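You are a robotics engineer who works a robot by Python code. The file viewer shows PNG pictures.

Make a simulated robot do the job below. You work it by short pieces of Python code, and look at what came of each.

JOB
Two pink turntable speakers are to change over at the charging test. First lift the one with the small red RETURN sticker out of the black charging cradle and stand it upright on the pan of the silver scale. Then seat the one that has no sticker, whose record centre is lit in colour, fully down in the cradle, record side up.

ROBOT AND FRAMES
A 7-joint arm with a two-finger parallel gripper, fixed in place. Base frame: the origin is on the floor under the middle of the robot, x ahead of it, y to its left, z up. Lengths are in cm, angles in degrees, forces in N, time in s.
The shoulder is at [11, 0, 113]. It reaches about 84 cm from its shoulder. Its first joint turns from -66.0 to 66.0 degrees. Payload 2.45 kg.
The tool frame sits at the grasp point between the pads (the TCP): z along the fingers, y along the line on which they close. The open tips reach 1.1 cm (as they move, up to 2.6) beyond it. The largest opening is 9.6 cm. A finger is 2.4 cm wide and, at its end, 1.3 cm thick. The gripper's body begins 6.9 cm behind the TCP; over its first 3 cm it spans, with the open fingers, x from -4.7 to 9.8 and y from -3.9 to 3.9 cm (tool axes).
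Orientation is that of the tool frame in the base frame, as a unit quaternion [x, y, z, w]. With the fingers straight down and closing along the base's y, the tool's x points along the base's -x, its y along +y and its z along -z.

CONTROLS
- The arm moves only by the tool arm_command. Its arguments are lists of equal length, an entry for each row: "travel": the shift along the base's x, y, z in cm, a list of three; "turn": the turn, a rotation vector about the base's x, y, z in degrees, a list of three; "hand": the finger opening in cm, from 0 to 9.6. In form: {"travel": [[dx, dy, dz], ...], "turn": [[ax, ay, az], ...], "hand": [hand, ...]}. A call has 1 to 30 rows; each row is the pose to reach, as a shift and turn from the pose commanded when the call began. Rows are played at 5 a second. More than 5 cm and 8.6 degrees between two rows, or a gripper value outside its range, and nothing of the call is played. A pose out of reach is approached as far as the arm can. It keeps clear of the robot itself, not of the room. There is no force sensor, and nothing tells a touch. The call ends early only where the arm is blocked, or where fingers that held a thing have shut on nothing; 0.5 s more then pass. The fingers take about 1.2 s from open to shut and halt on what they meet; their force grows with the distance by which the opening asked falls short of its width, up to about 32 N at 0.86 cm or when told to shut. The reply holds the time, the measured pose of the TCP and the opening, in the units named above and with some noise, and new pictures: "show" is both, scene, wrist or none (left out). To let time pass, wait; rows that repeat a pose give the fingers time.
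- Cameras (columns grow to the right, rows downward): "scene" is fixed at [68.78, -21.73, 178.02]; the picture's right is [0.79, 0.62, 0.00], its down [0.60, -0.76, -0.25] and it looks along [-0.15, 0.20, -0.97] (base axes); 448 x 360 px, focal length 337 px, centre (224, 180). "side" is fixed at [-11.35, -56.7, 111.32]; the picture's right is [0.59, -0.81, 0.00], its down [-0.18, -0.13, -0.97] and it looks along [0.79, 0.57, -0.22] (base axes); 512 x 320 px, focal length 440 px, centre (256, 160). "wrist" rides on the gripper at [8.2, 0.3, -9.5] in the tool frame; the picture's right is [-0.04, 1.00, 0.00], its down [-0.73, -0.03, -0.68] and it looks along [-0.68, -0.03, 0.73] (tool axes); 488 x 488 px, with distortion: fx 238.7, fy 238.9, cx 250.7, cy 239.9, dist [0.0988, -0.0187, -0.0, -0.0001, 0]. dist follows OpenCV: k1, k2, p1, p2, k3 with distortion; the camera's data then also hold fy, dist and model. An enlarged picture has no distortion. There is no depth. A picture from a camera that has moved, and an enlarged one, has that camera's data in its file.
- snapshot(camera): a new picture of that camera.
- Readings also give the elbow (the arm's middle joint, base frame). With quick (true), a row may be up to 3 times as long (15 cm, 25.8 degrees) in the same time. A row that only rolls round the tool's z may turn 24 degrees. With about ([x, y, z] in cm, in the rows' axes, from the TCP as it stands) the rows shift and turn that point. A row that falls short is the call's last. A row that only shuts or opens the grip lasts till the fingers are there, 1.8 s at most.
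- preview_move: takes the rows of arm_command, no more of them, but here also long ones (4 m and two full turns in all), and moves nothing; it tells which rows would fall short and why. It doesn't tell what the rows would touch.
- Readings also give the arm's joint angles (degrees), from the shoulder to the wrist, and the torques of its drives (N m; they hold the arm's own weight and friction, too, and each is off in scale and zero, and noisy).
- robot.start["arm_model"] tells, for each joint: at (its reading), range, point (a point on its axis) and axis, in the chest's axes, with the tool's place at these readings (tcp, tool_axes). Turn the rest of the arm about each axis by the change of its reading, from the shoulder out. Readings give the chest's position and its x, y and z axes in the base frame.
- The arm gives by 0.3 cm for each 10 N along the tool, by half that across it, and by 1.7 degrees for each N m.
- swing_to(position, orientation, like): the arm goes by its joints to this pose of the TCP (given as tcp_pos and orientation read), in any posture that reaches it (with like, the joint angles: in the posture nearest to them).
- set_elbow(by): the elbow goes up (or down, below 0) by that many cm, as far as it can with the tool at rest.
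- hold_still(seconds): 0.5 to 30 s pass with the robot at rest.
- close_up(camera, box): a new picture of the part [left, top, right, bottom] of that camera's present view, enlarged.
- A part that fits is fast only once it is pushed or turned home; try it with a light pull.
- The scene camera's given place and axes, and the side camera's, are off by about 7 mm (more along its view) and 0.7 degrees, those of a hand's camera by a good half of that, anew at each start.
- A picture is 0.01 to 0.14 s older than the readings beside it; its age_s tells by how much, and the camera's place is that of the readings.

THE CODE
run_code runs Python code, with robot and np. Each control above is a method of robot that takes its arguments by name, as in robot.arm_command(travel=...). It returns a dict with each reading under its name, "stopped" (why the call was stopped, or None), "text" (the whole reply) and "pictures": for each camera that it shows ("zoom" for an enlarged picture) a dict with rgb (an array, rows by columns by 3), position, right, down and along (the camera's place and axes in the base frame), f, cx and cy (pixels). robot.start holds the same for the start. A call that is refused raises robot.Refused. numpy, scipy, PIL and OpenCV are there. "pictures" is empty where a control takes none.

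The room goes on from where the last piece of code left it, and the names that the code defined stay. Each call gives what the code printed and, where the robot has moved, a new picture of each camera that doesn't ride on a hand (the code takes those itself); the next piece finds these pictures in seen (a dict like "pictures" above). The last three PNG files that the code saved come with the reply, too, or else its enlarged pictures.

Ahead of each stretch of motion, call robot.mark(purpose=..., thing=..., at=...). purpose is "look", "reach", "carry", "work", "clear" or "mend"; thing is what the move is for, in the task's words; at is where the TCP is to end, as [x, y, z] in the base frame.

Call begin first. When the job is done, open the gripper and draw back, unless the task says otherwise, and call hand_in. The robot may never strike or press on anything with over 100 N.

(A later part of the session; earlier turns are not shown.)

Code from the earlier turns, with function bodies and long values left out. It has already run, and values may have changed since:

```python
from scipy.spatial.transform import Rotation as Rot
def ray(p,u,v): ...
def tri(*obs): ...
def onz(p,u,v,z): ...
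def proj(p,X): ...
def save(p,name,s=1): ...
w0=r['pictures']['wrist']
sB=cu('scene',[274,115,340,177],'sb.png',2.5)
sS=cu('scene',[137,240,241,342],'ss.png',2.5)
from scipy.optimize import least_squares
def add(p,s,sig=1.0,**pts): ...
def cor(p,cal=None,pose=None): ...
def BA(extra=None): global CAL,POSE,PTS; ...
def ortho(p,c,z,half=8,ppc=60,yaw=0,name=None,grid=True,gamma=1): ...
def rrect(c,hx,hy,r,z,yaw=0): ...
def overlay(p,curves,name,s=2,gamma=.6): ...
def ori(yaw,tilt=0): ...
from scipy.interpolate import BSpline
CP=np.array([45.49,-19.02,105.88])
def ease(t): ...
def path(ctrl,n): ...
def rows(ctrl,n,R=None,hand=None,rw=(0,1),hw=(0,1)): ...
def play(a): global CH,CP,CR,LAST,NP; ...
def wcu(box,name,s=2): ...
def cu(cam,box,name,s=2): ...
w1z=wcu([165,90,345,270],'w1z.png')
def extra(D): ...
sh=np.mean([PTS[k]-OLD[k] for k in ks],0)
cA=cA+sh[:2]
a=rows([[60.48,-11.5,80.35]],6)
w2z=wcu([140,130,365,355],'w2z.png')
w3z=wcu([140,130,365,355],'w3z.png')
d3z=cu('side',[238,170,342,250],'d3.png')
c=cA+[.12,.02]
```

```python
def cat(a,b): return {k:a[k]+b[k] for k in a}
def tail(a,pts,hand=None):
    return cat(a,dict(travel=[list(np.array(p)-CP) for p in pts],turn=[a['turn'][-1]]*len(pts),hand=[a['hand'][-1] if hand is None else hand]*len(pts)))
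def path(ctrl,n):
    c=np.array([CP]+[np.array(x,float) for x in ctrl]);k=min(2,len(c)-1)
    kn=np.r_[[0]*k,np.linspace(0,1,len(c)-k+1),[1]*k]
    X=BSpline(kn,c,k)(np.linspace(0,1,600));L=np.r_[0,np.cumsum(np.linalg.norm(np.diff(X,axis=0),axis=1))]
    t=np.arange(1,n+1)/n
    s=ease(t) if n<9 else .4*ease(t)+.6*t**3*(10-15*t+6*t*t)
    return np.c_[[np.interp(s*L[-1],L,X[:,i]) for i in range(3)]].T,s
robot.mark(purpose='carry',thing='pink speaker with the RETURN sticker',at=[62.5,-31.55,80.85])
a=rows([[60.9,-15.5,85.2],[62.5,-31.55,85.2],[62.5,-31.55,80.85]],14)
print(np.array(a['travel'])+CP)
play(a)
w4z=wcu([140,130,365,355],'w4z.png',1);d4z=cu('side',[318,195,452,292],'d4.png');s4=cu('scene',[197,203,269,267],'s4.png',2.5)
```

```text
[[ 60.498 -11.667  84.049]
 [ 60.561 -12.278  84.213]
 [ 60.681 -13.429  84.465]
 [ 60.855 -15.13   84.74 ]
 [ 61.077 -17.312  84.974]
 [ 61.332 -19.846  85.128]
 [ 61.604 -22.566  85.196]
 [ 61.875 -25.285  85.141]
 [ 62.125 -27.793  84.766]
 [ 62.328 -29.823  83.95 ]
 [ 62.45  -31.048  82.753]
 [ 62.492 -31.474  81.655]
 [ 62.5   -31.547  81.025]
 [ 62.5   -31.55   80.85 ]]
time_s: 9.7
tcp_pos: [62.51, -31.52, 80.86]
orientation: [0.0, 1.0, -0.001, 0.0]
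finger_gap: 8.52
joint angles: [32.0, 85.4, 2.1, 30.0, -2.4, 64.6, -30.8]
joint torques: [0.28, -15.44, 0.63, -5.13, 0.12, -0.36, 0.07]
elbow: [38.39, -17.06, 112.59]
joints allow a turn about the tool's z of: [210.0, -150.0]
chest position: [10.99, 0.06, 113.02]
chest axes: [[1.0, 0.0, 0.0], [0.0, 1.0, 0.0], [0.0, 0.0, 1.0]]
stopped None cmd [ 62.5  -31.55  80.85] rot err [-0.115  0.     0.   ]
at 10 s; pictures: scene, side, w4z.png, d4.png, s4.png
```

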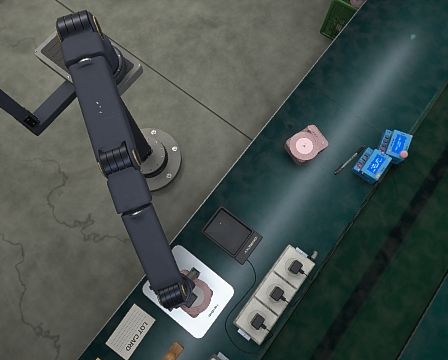

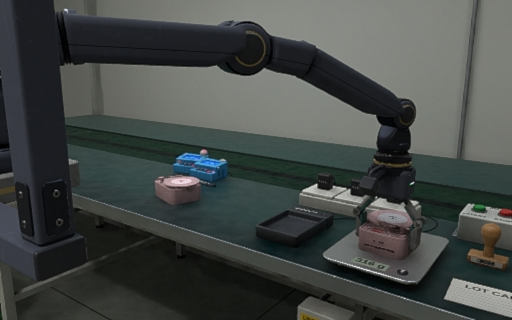

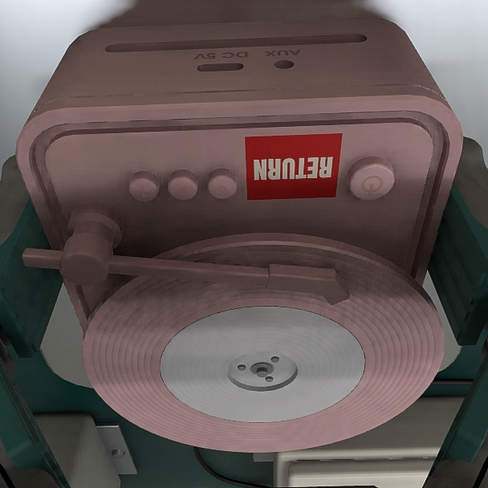

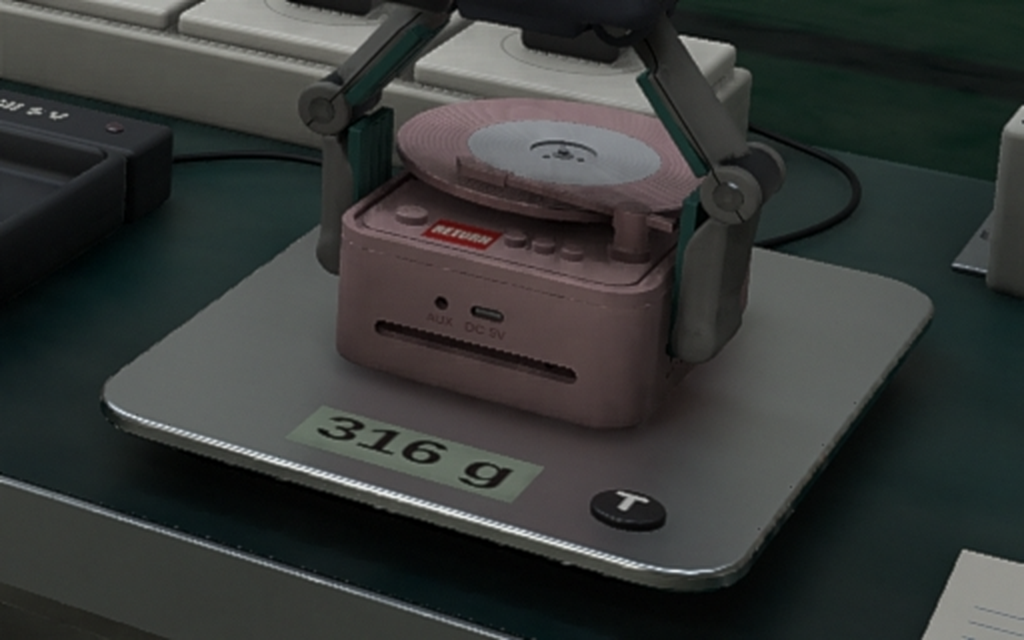

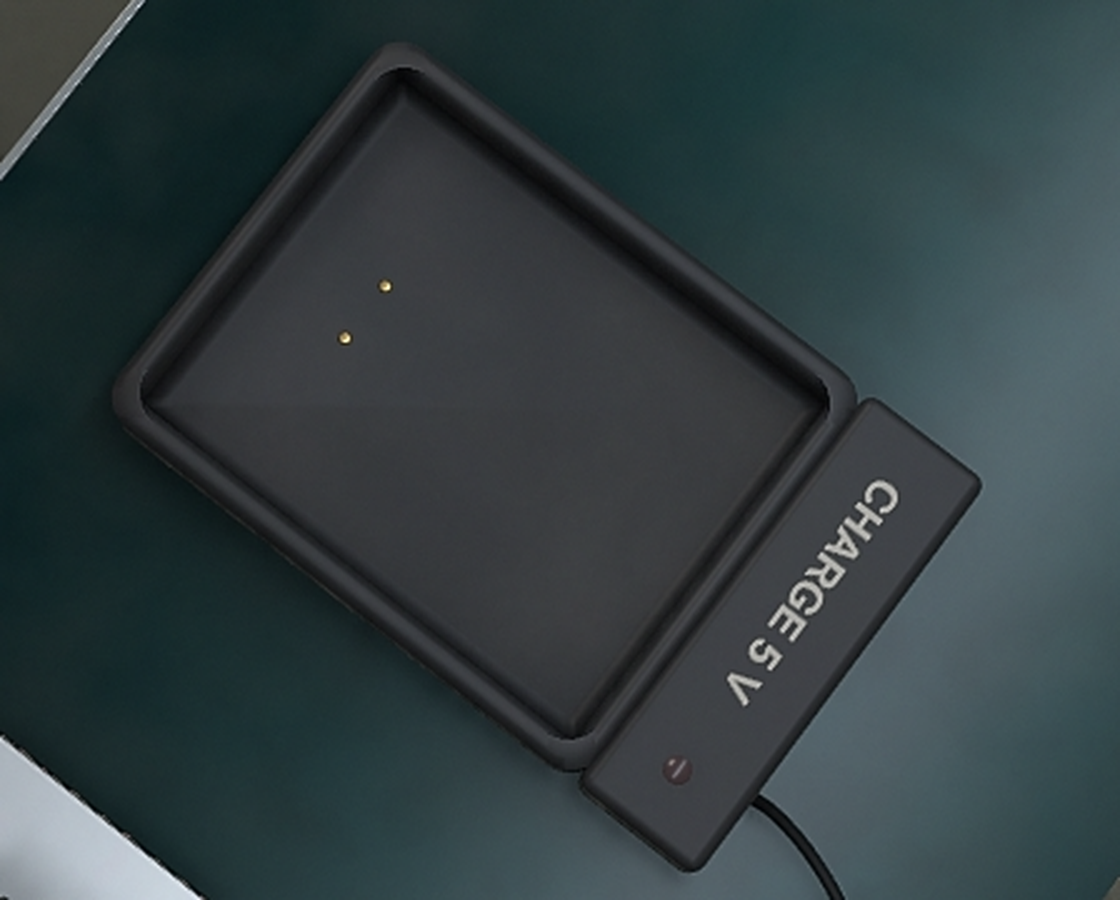

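```python
a_=PTS['Ap']-(PTS['As1']+PTS['As2']+PTS['As3'])/3;b_=PTS['Bp']-PTS['Bc']
yB=np.degrees(np.arctan2(b_[1],b_[0])-np.arctan2(a_[1],a_[0]))-360
Rz=lambda d:Rot.from_euler('z',d,degrees=True)
cB=(PTS['Bp']+Rz(yB).apply(np.r_[cA,81.15]-PTS['Ap']));print(yB,cB)
ortho(sB,cB,cB[2],yaw=yB,name='o1.png',gamma=.7);ortho(s4,cA,78.45,name='o2.png',gamma=.55)
TILT=10
gB=cB+Rz(yB).apply([-2.4,0,-0.65]);print(gB)
pre=gB+[0,0,6]
a=rows([[62.5,-31.55,86],[62,-31,93],[58,0,95],[pre[0]-.5,pre[1]-.8,93],pre],30,R=ori(yB,TILT),hand=9.6,rw=(.17,.97))
T=np.array(a['travel']);print(np.c_[T+CP,np.linalg.norm(np.diff(np.r_[[[0,0,0]],T],axis=0),axis=1),np.linalg.norm(a['turn'],axis=1)])
print(robot.preview_move(**a)['text'])
```

```text
-108.64377735590796 [65.623 25.282 79.991]
[66.39  27.557 79.341]
[[ 62.5   -31.55   80.962   0.112   0.   ]
 [ 62.499 -31.549  81.344   0.383   0.   ]
 [ 62.496 -31.546  82.055   0.711   0.   ]
 [ 62.487 -31.535  83.135   1.079   0.   ]
 [ 62.462 -31.508  84.607   1.473   0.   ]
 [ 62.408 -31.449  86.481   1.876   0.448]
 [ 62.299 -31.329  88.751   2.276   1.94 ]
 [ 62.029 -30.267  91.036   2.534   4.388]
 [ 61.614 -27.553  92.269   3.009   7.696]
 [ 61.164 -24.324  93.023   3.346  11.771]
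 [ 60.686 -20.762  93.539   3.631  16.517]
 [ 60.187 -16.945  93.899   3.866  21.839]
 [ 59.708 -12.934  94.153   4.047  27.645]
 [ 59.408  -8.78   94.343   4.169  33.838]
 [ 59.331  -4.551  94.462   4.231  40.324]
 [ 59.501  -0.324  94.5     4.231  47.008]
 [ 59.921   3.824  94.453   4.169  53.797]
 [ 60.58    7.815  94.325   4.047  60.596]
 [ 61.444  11.578  94.125   3.866  67.309]
 [ 62.441  15.058  93.843   3.631  73.842]
 [ 63.386  18.228  93.333   3.347  80.101]
 [ 64.229  21.02   92.551   3.02   85.992]
 [ 64.947  23.35   91.49    2.659  91.419]
 [ 65.513  25.132  90.2     2.272  96.287]
 [ 65.911  26.329  88.817   1.872 100.504]
 [ 66.155  27.013  87.539   1.47  103.973]
 [ 66.288  27.348  86.522   1.078 106.6  ]
 [ 66.354  27.492  85.829   0.711 108.291]
 [ 66.383  27.544  85.452   0.383 108.951]
 [ 66.39   27.557  85.341   0.112 108.957]]
every row is in reach
at 10 s; pictures: scene, side, o1.png, o2.png
```

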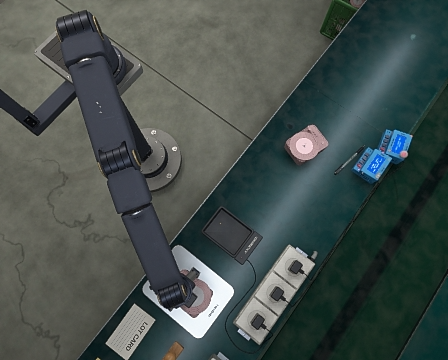

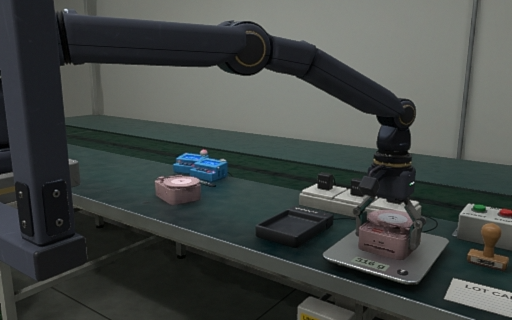

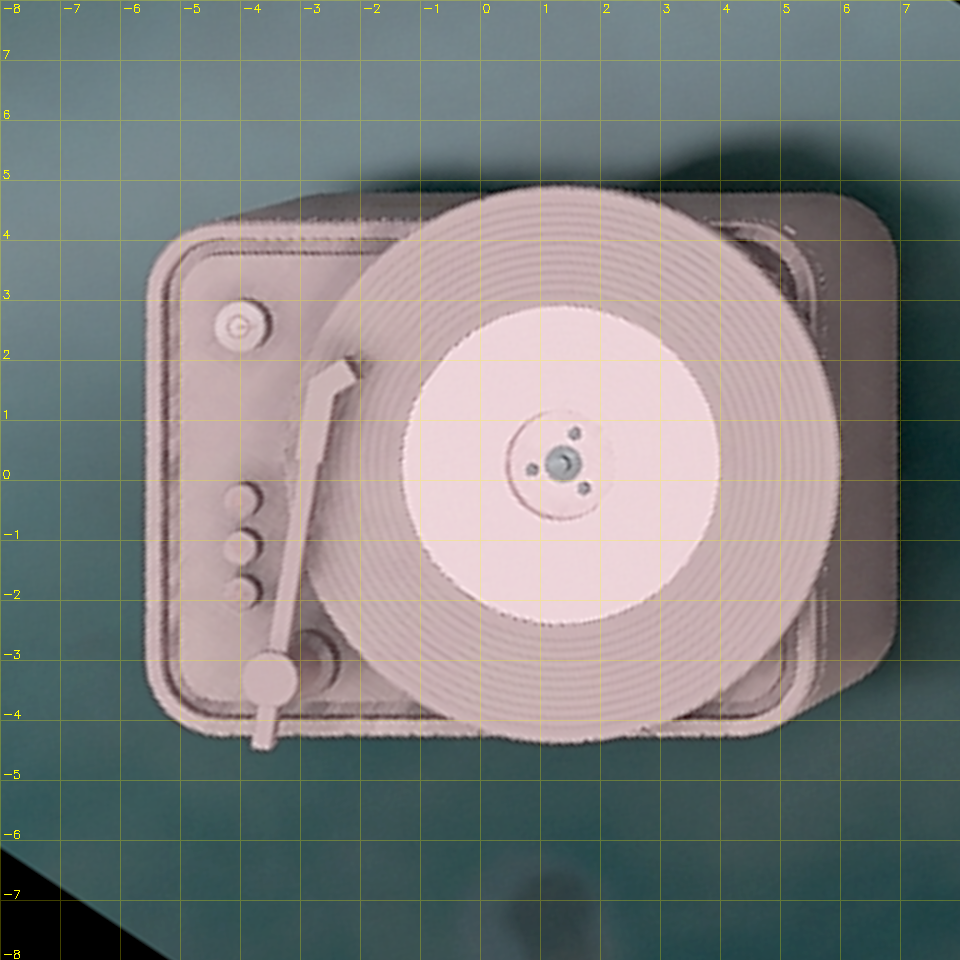

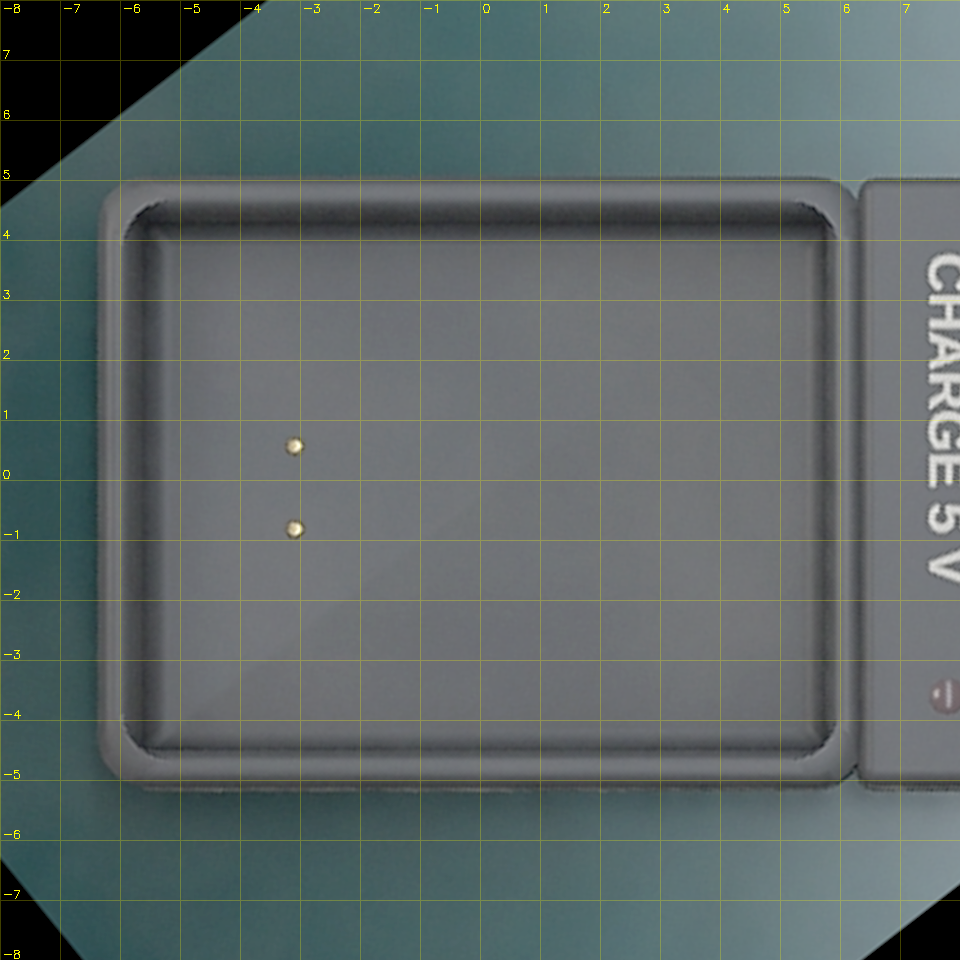

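```python
robot.mark(purpose='clear',thing='pink speaker with the RETURN sticker',at=[62.5,-31.55,86])
play(dict(travel=[[0,0,0],[0,0,.6],[0,0,2],[0,0,3.8],[0,0,5.15]],turn=[[0,0,0]]*5,hand=[9.6]*5))
if not LAST['stopped']:
    robot.mark(purpose='reach',thing='pink speaker with no sticker',at=gB.tolist())
    play(rows([[62.3,-30,91],[60,0,92],[pre[0]-.3,pre[1]-.5,92],pre],24,R=ori(yB,TILT),rw=(.04,.97)))
    w5=wcu(None,'w5.png');w5z=wcu([160,55,350,245],'w5z.png');d5z=cu('side',[130,125,230,215],'d5.png')
```

```text
time_s: 11.7
tcp_pos: [62.56, -31.49, 85.95]
orientation: [0.0, 1.0, -0.001, 0.001]
finger_gap: 9.58
joint angles: [32.2, 77.7, 2.2, 36.4, -2.3, 65.9, -30.8]
joint torques: [-0.27, -15.95, 0.3, -5.22, -0.03, -0.18, 0.1]
elbow: [38.33, -17.07, 117.3]
joints allow a turn about the tool's z of: [210.0, -150.0]
chest position: [10.99, 0.06, 113.02]
chest axes: [[1.0, 0.0, 0.0], [0.0, 1.0, 0.0], [0.0, 0.0, 1.0]]
stopped None cmd [ 62.5  -31.55  86.  ] rot err [-0.115 -0.115  0.   ]
time_s: 16.7
tcp_pos: [66.38, 27.49, 85.24]
orientation: [0.809, 0.581, 0.07, -0.053]
finger_gap: 9.58
joint angles: [-29.6, 76.0, -16.3, 43.8, 27.9, 56.6, 120.5]
joint torques: [-0.37, -15.96, -0.62, -4.95, 0.17, -0.39, 0.07]
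elbow: [39.31, 14.94, 118.26]
joints allow a turn about the tool's z of: [60.0, -320.0]
chest position: [10.99, 0.06, 113.02]
chest axes: [[1.0, 0.0, 0.0], [0.0, 1.0, 0.0], [0.0, 0.0, 1.0]]
stopped None cmd [66.39  27.557 85.341] rot err [0.149 0.217 0.036]
at 17 s; pictures: scene, side, w5.png, w5z.png, d5.png
```

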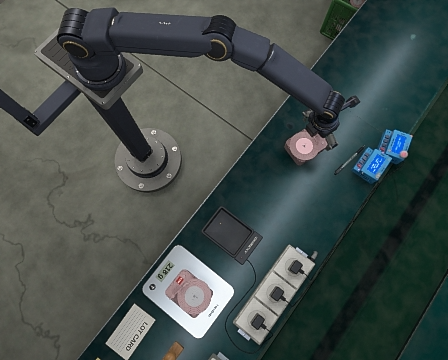

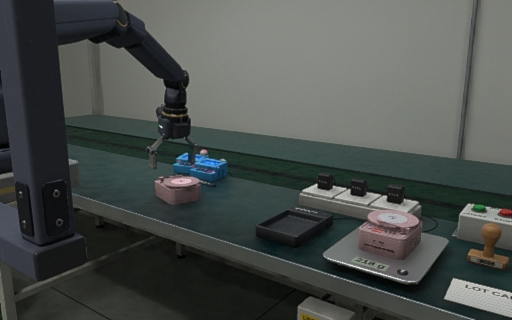

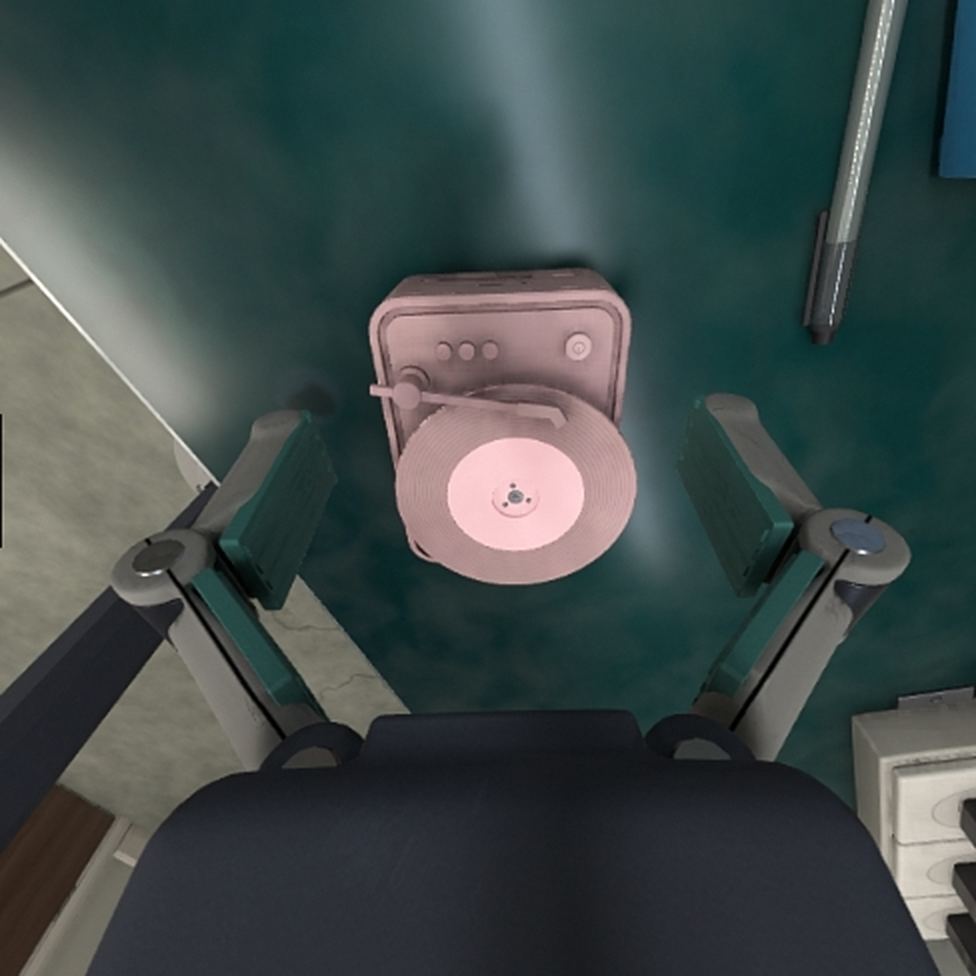

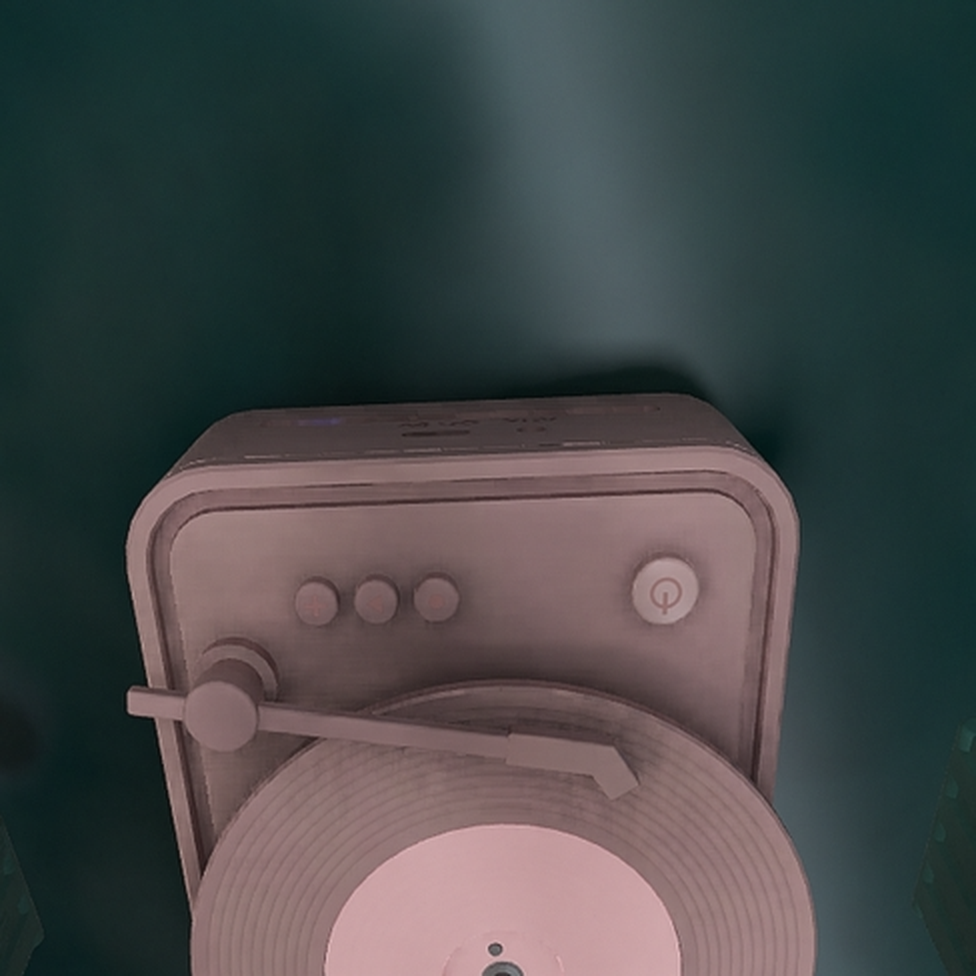

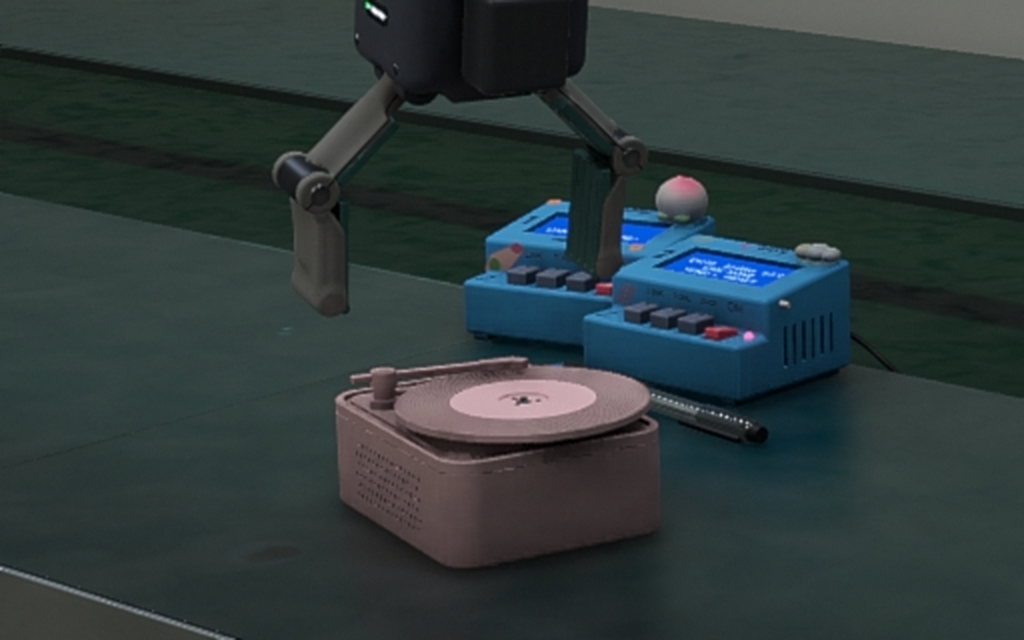

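```python
w5y=wcu([165,120,345,300],'w5y.png')
MODEL={k:PTS[k]-np.r_[cA,81.15] for k in('Ak','Ap','Ab1','Ab2','Ab3','tail')};MODEL['hub']=(PTS['As1']+PTS['As2']+PTS['As3'])/3-np.r_[cA,81.15]
def fitpose(p,s,pts,c0,y0,full=False):
    q=cor(p);M=np.array([MODEL[k] for k in pts]);uv=np.array(list(pts.values()))/s
    def f(x):
        R=Rz(x[3])*(Rot.from_rotvec([x[4],x[5],0],degrees=True) if full else Rot.identity())
        return (proj(q,R.apply(M)+x[:3])-uv).ravel()
    r=least_squares(f,np.r_[c0,y0,[0,0] if full else []]);print(r.x,'res',np.abs(r.fun).max());return r.x
x=fitpose(w5z,2,dict(Ak=(666,594),Ap=(221,716),Ab1=(436,600),Ab2=(376,602),Ab3=(316,604),tail=(128,702)),cB,yB);print(cB,yB)
ortho(w5y,x[:3],x[2],yaw=x[3],name='o1.png',gamma=.7);
```

```text
[  65.664   25.031   79.924 -108.783] res 0.3329108587593055
[65.623 25.282 79.991] -108.64377735590796
at 17 s; pictures: w5y.png, o1.png
```

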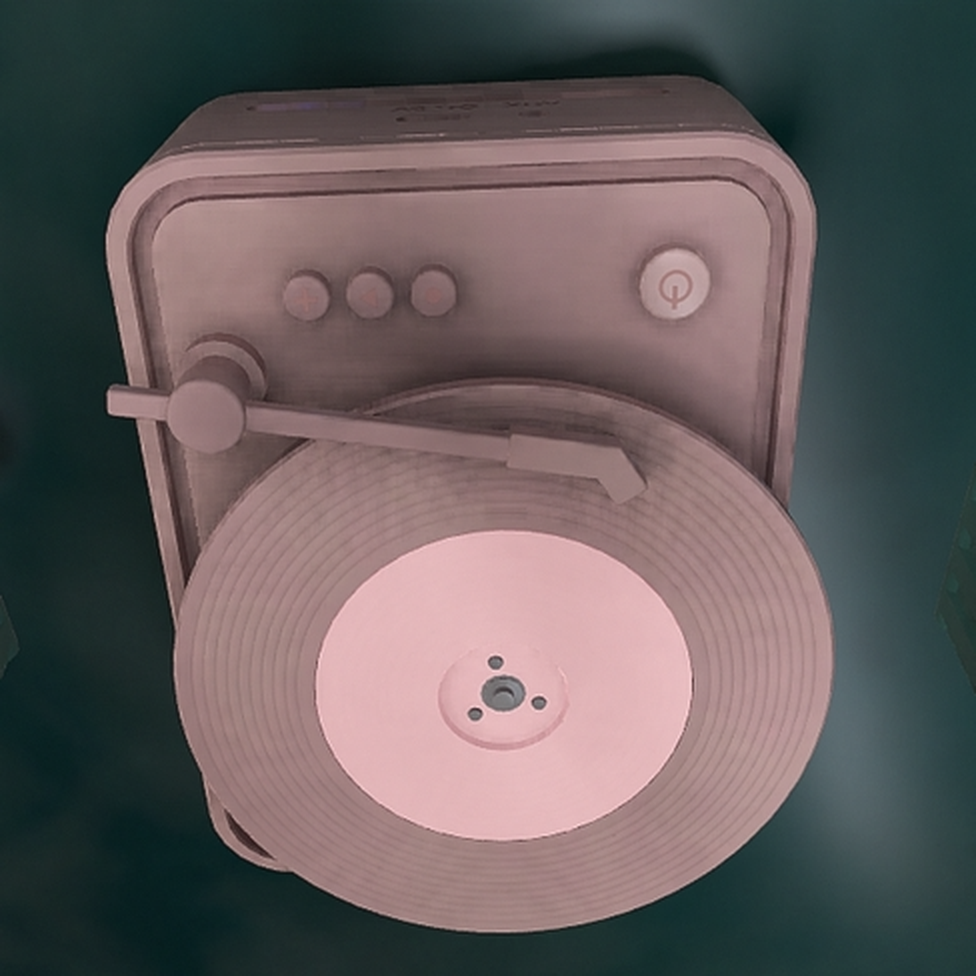

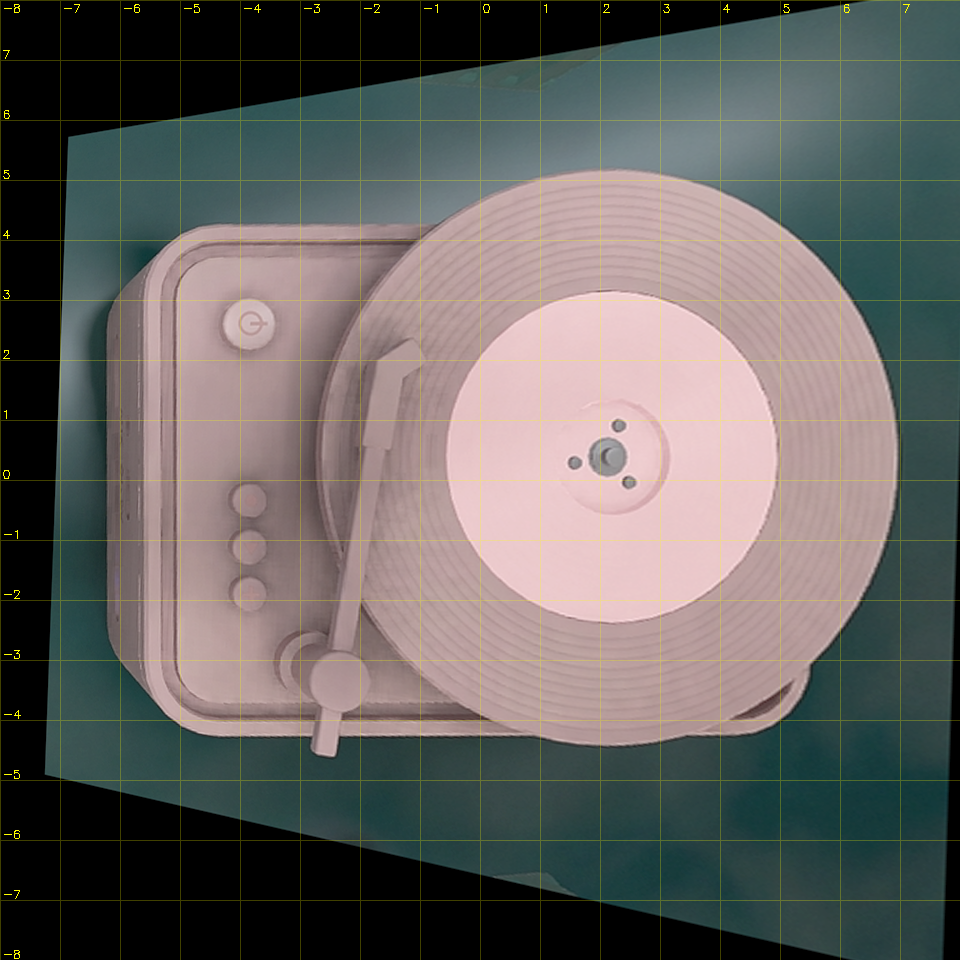

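```python
cB=x[:3].copy();yB=x[3]
gB=cB+Rz(yB).apply([-2.45,0,-0.65])+[0,.03,0];print(gB)
robot.mark(purpose='reach',thing='pink speaker with no sticker',at=gB.tolist())
a=rows([gB],6,R=ori(yB,TILT));play(tail(a,[gB],7.5))
w6z=wcu([140,145,365,370],'w6z.png');d6z=cu('side',[135,145,225,215],'d6.png')
```

```text
[66.453 27.38  79.274]
time_s: 19.2
tcp_pos: [66.45, 27.49, 79.38]
orientation: [0.809, 0.581, 0.07, -0.053]
finger_gap: 8.56
joint angles: [-28.5, 84.8, -15.6, 36.7, 28.2, 54.7, 120.9]
joint torques: [0.87, -15.8, -1.22, -5.24, -0.1, -0.59, 0.09]
elbow: [39.66, 14.81, 113.16]
joints allow a turn about the tool's z of: [50.0, -310.0]
chest position: [10.99, 0.06, 113.02]
chest axes: [[1.0, 0.0, 0.0], [0.0, 1.0, 0.0], [0.0, 0.0, 1.0]]
stopped None cmd [66.453 27.38  79.274] rot err [0.15  0.216 0.175]
at 19 s; pictures: scene, side, w6z.png, d6.png
```

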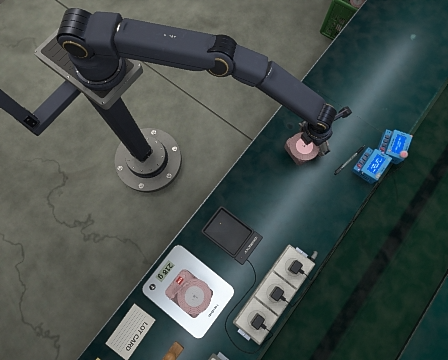

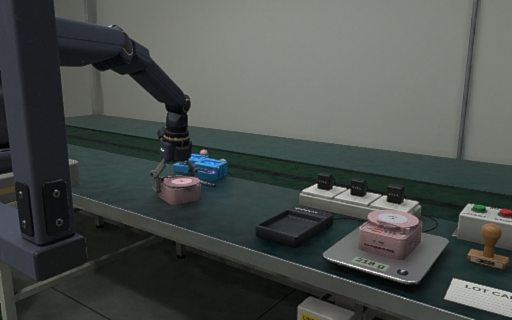

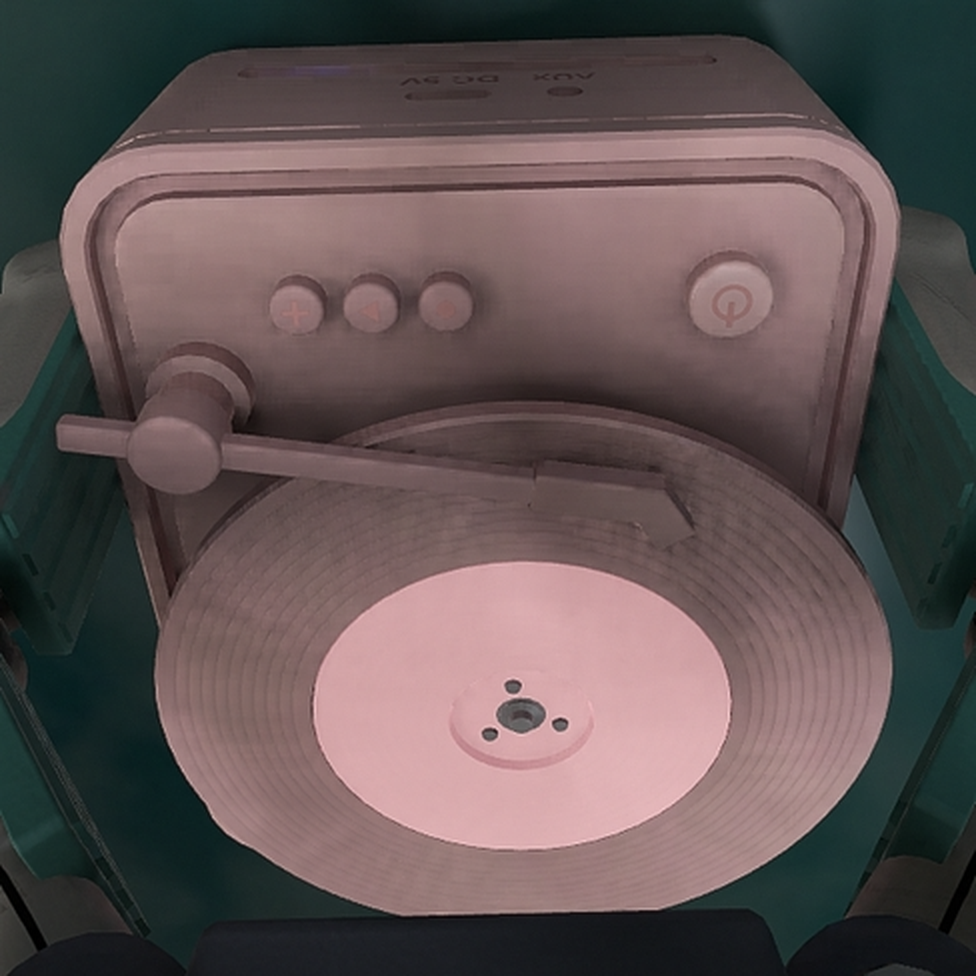

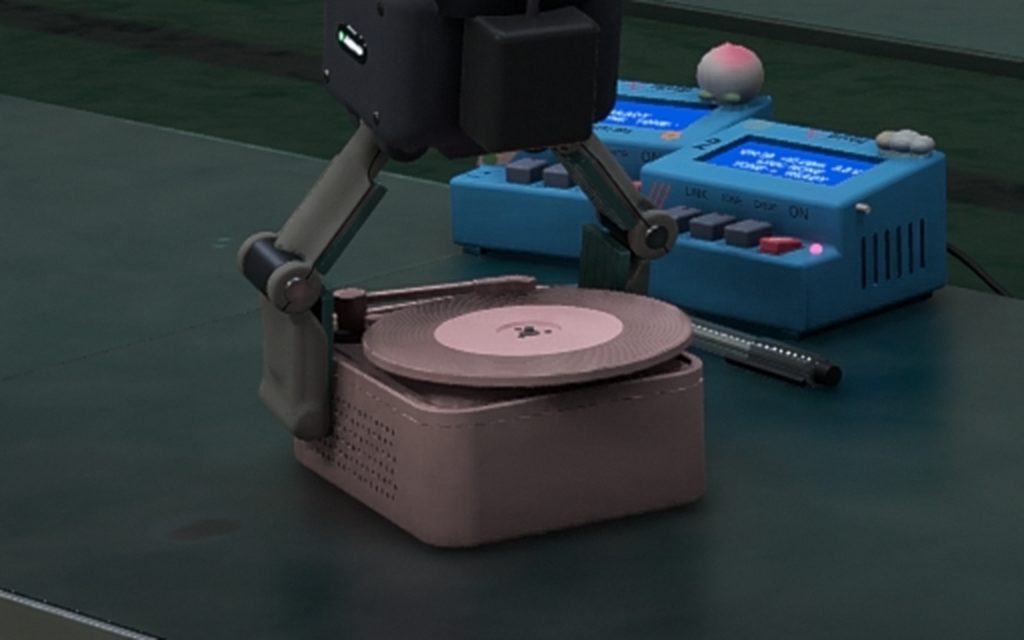

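```python
x6=fitpose(w6z,2,dict(Ak=(732,300),Ap=(175,457),Ab1=(446,307),Ab2=(371,310),Ab3=(296,312),tail=(56,436),hub=(521,715)),cB,yB,True)
x2=fitpose(w2z,2,dict(Ak=(744,368),Ap=(167,538),Ab1=(444,376),Ab2=(366,379),Ab3=(288,381),tail=(44,521),hub=(524,738)),np.r_[cA,81.15],0,True)
off=Rz(-yB).apply(np.array(LAST['tcp_pos'])-x6[:3]);print('TCP in body frame',off)
seat=np.r_[cA,81.15]+off;print(seat)
a=rows([[gB[0],gB[1],84],[gB[0]-.5,gB[1]-2,88],[61,5,88.5],[seat[0],seat[1],88],seat+[0,0,2.6]],23,R=ori(0,TILT),rw=(.1,.95))
pv=robot.preview_move(**a)['text'];print(pv,np.abs(np.diff(np.linalg.norm(a['turn'],axis=1))).max())
if 'every row' in pv and np.linalg.norm(off-[-2.5,0,-.6])<.4:
    robot.mark(purpose='carry',thing='pink speaker with no sticker',at=seat.tolist())
    play(a)
    w7z=wcu([140,145,365,370],'w7z.png');w7=wcu([120,95,380,355],'w7.png');d7z=cu('side',[238,170,342,250],'d7.png')
```

```text
[  65.764   25.037   80.014 -109.089   -0.7     -0.194] res 1.3069306290957172
[ 62.543 -11.533  81.209  -0.185  -0.27   -0.036] res 0.8375467730842843
TCP in body frame [-2.544 -0.141 -0.634]
[ 60.073 -11.644  80.516]
every row is in reach 8.323461597925792
time_s: 24.3
tcp_pos: [60.1, -11.63, 83.26]
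orientation: [0.0, 0.996, -0.003, -0.087]
finger_gap: 8.56
joint angles: [12.8, 66.9, 0.9, 66.9, -3.8, 56.0, -10.0]
joint torques: [0.23, -16.17, 0.05, -4.36, -0.04, 0.09, 0.1]
elbow: [41.1, -6.84, 122.93]
joints allow a turn about the tool's z of: [210.0, -190.0]
chest position: [10.99, 0.06, 113.02]
chest axes: [[1.0, 0.0, 0.0], [0.0, 1.0, 0.0], [0.0, 0.0, 1.0]]
stopped None cmd [ 60.073 -11.644  83.116] rot err [-0.343 -0.016  0.03 ]
at 24 s; pictures: scene, side, w7z.png, w7.png, d7.png
```

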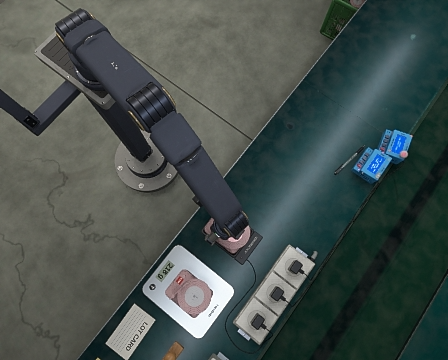

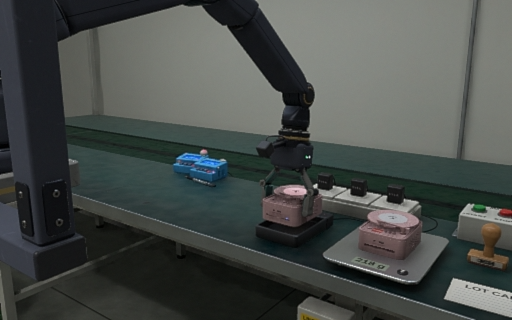

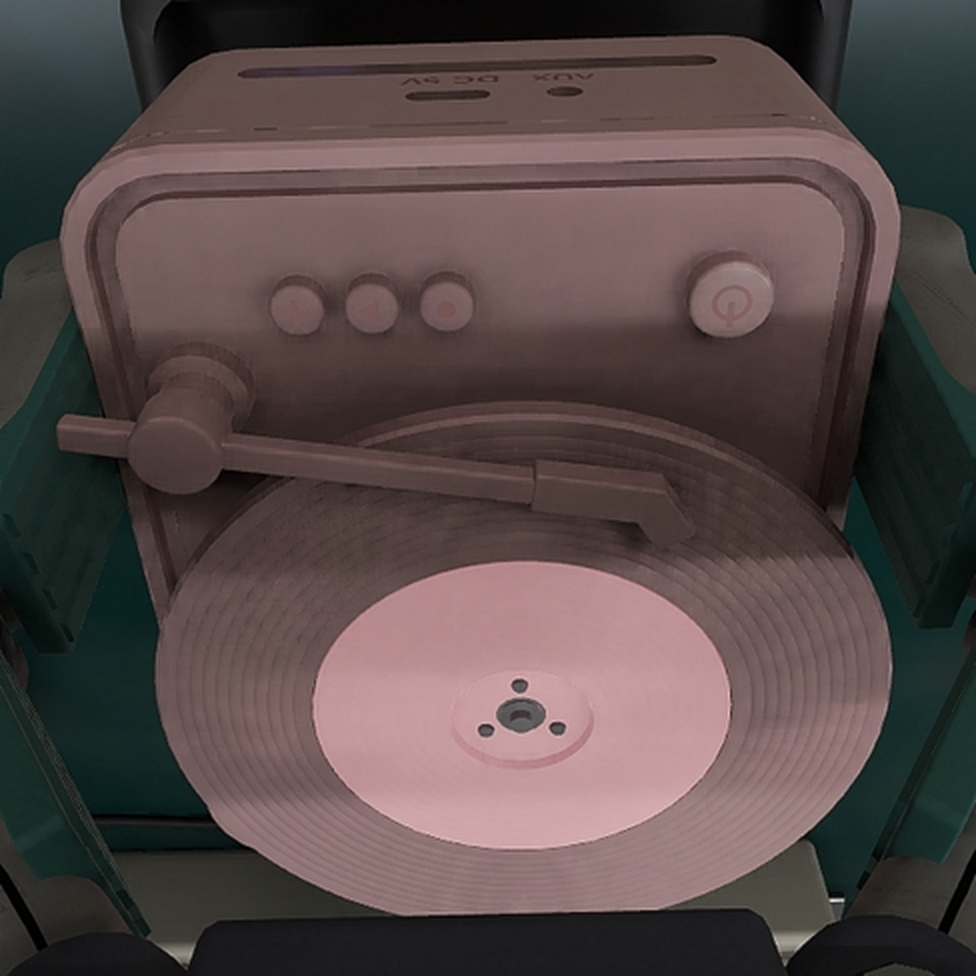

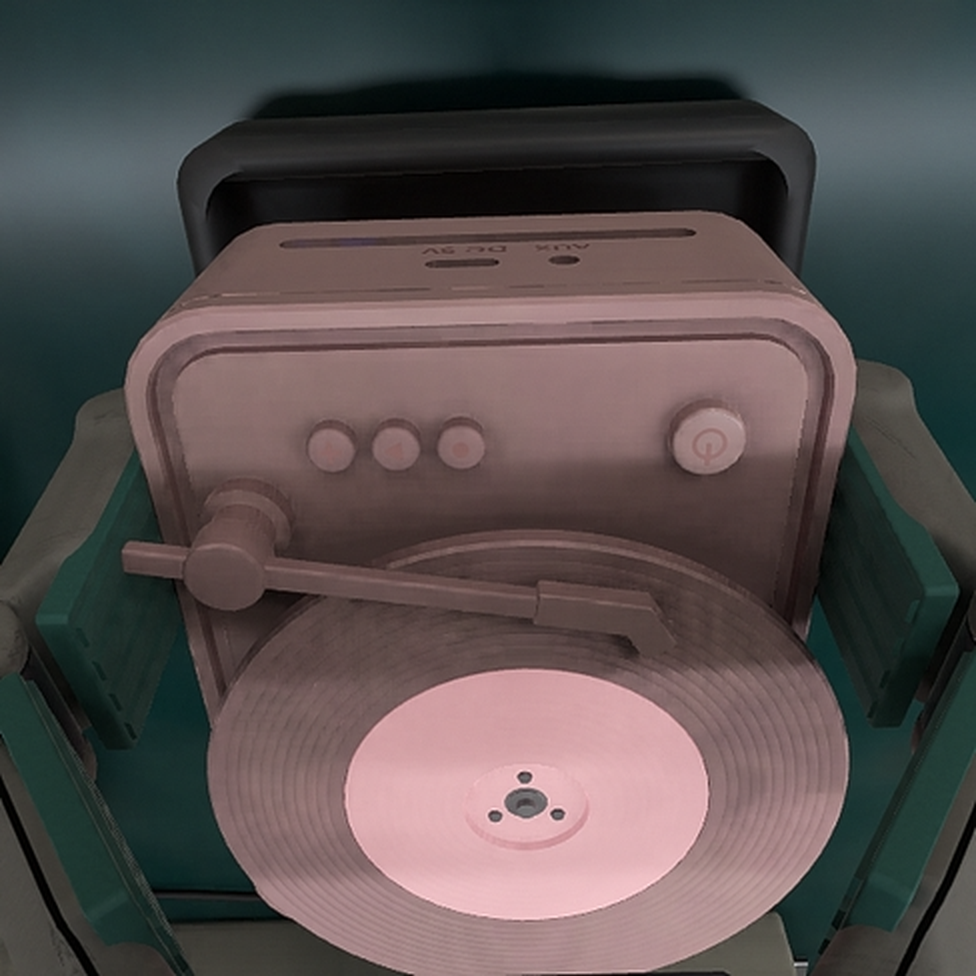

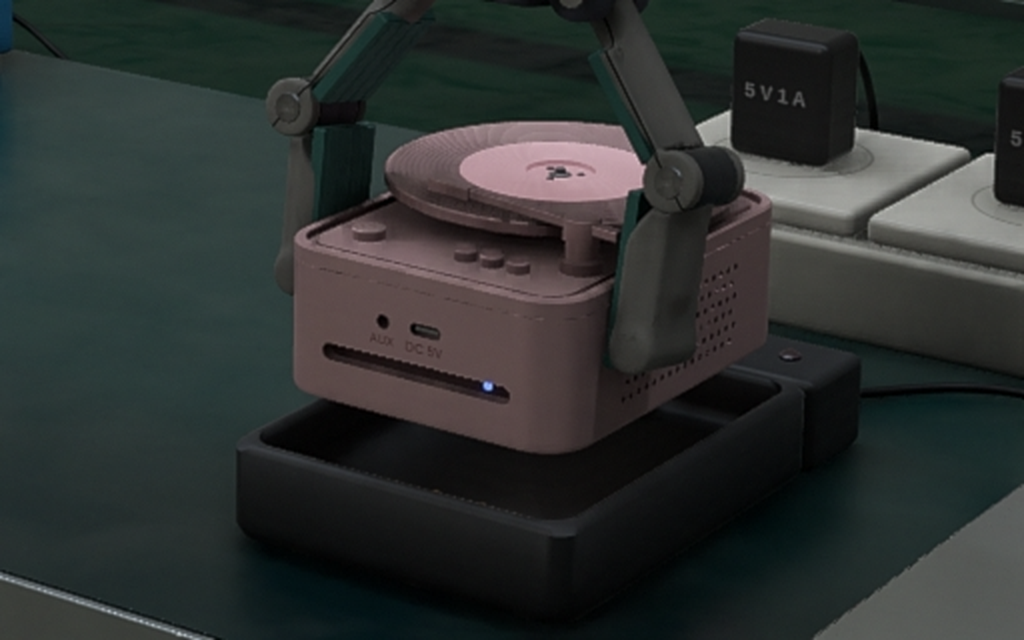

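```python
x7=fitpose(w7z,2,dict(Ak=(732,301),Ap=(175,457),Ab1=(446,307),Ab2=(371,310),Ab3=(297,312),tail=(56,436),hub=(521,715)),np.r_[cA,84],0,True)
print('cam in tool',[Rot.from_quat(p['orientation']).inv().apply(p['position']-p['tcp_pos']) for p in (w0,w1z,w2z,w3z,w5z,w6z,w7z)])
cv=[rrect(cA,5.95,4.63,.75,78.45),rrect(cA,6.35,5.02,.8,78.25)]
overlay(w7,cv+[rrect(x7,5.6,4.28,1.3,x7[2],x7[3]),rrect(x7,5.6,4.28,1.3,78.45,x7[3])],'o1.png')
overlay(w1z,cv,'o2.png')
s7=cu('scene',[197,203,269,267],'s7.png',2.5)
ortho(s7,cA,83.85,name='o3.png',gamma=.7);
```

```text
[ 62.68  -11.68   83.786  -0.528  -0.402  -0.246] res 1.204588673370239
cam in tool [array([ 8.12 ,  0.311, -9.381]), array([ 8.06 ,  0.191, -9.41 ]), array([ 8.25 ,  0.171, -9.5  ]), array([ 8.27 ,  0.311, -9.511]), array([ 8.223,  0.36 , -9.49 ]), array([ 8.192,  0.392, -9.495]), array([ 8.142,  0.16 , -9.392])]
at 24 s; pictures: o2.png, s7.png, o3.png
```

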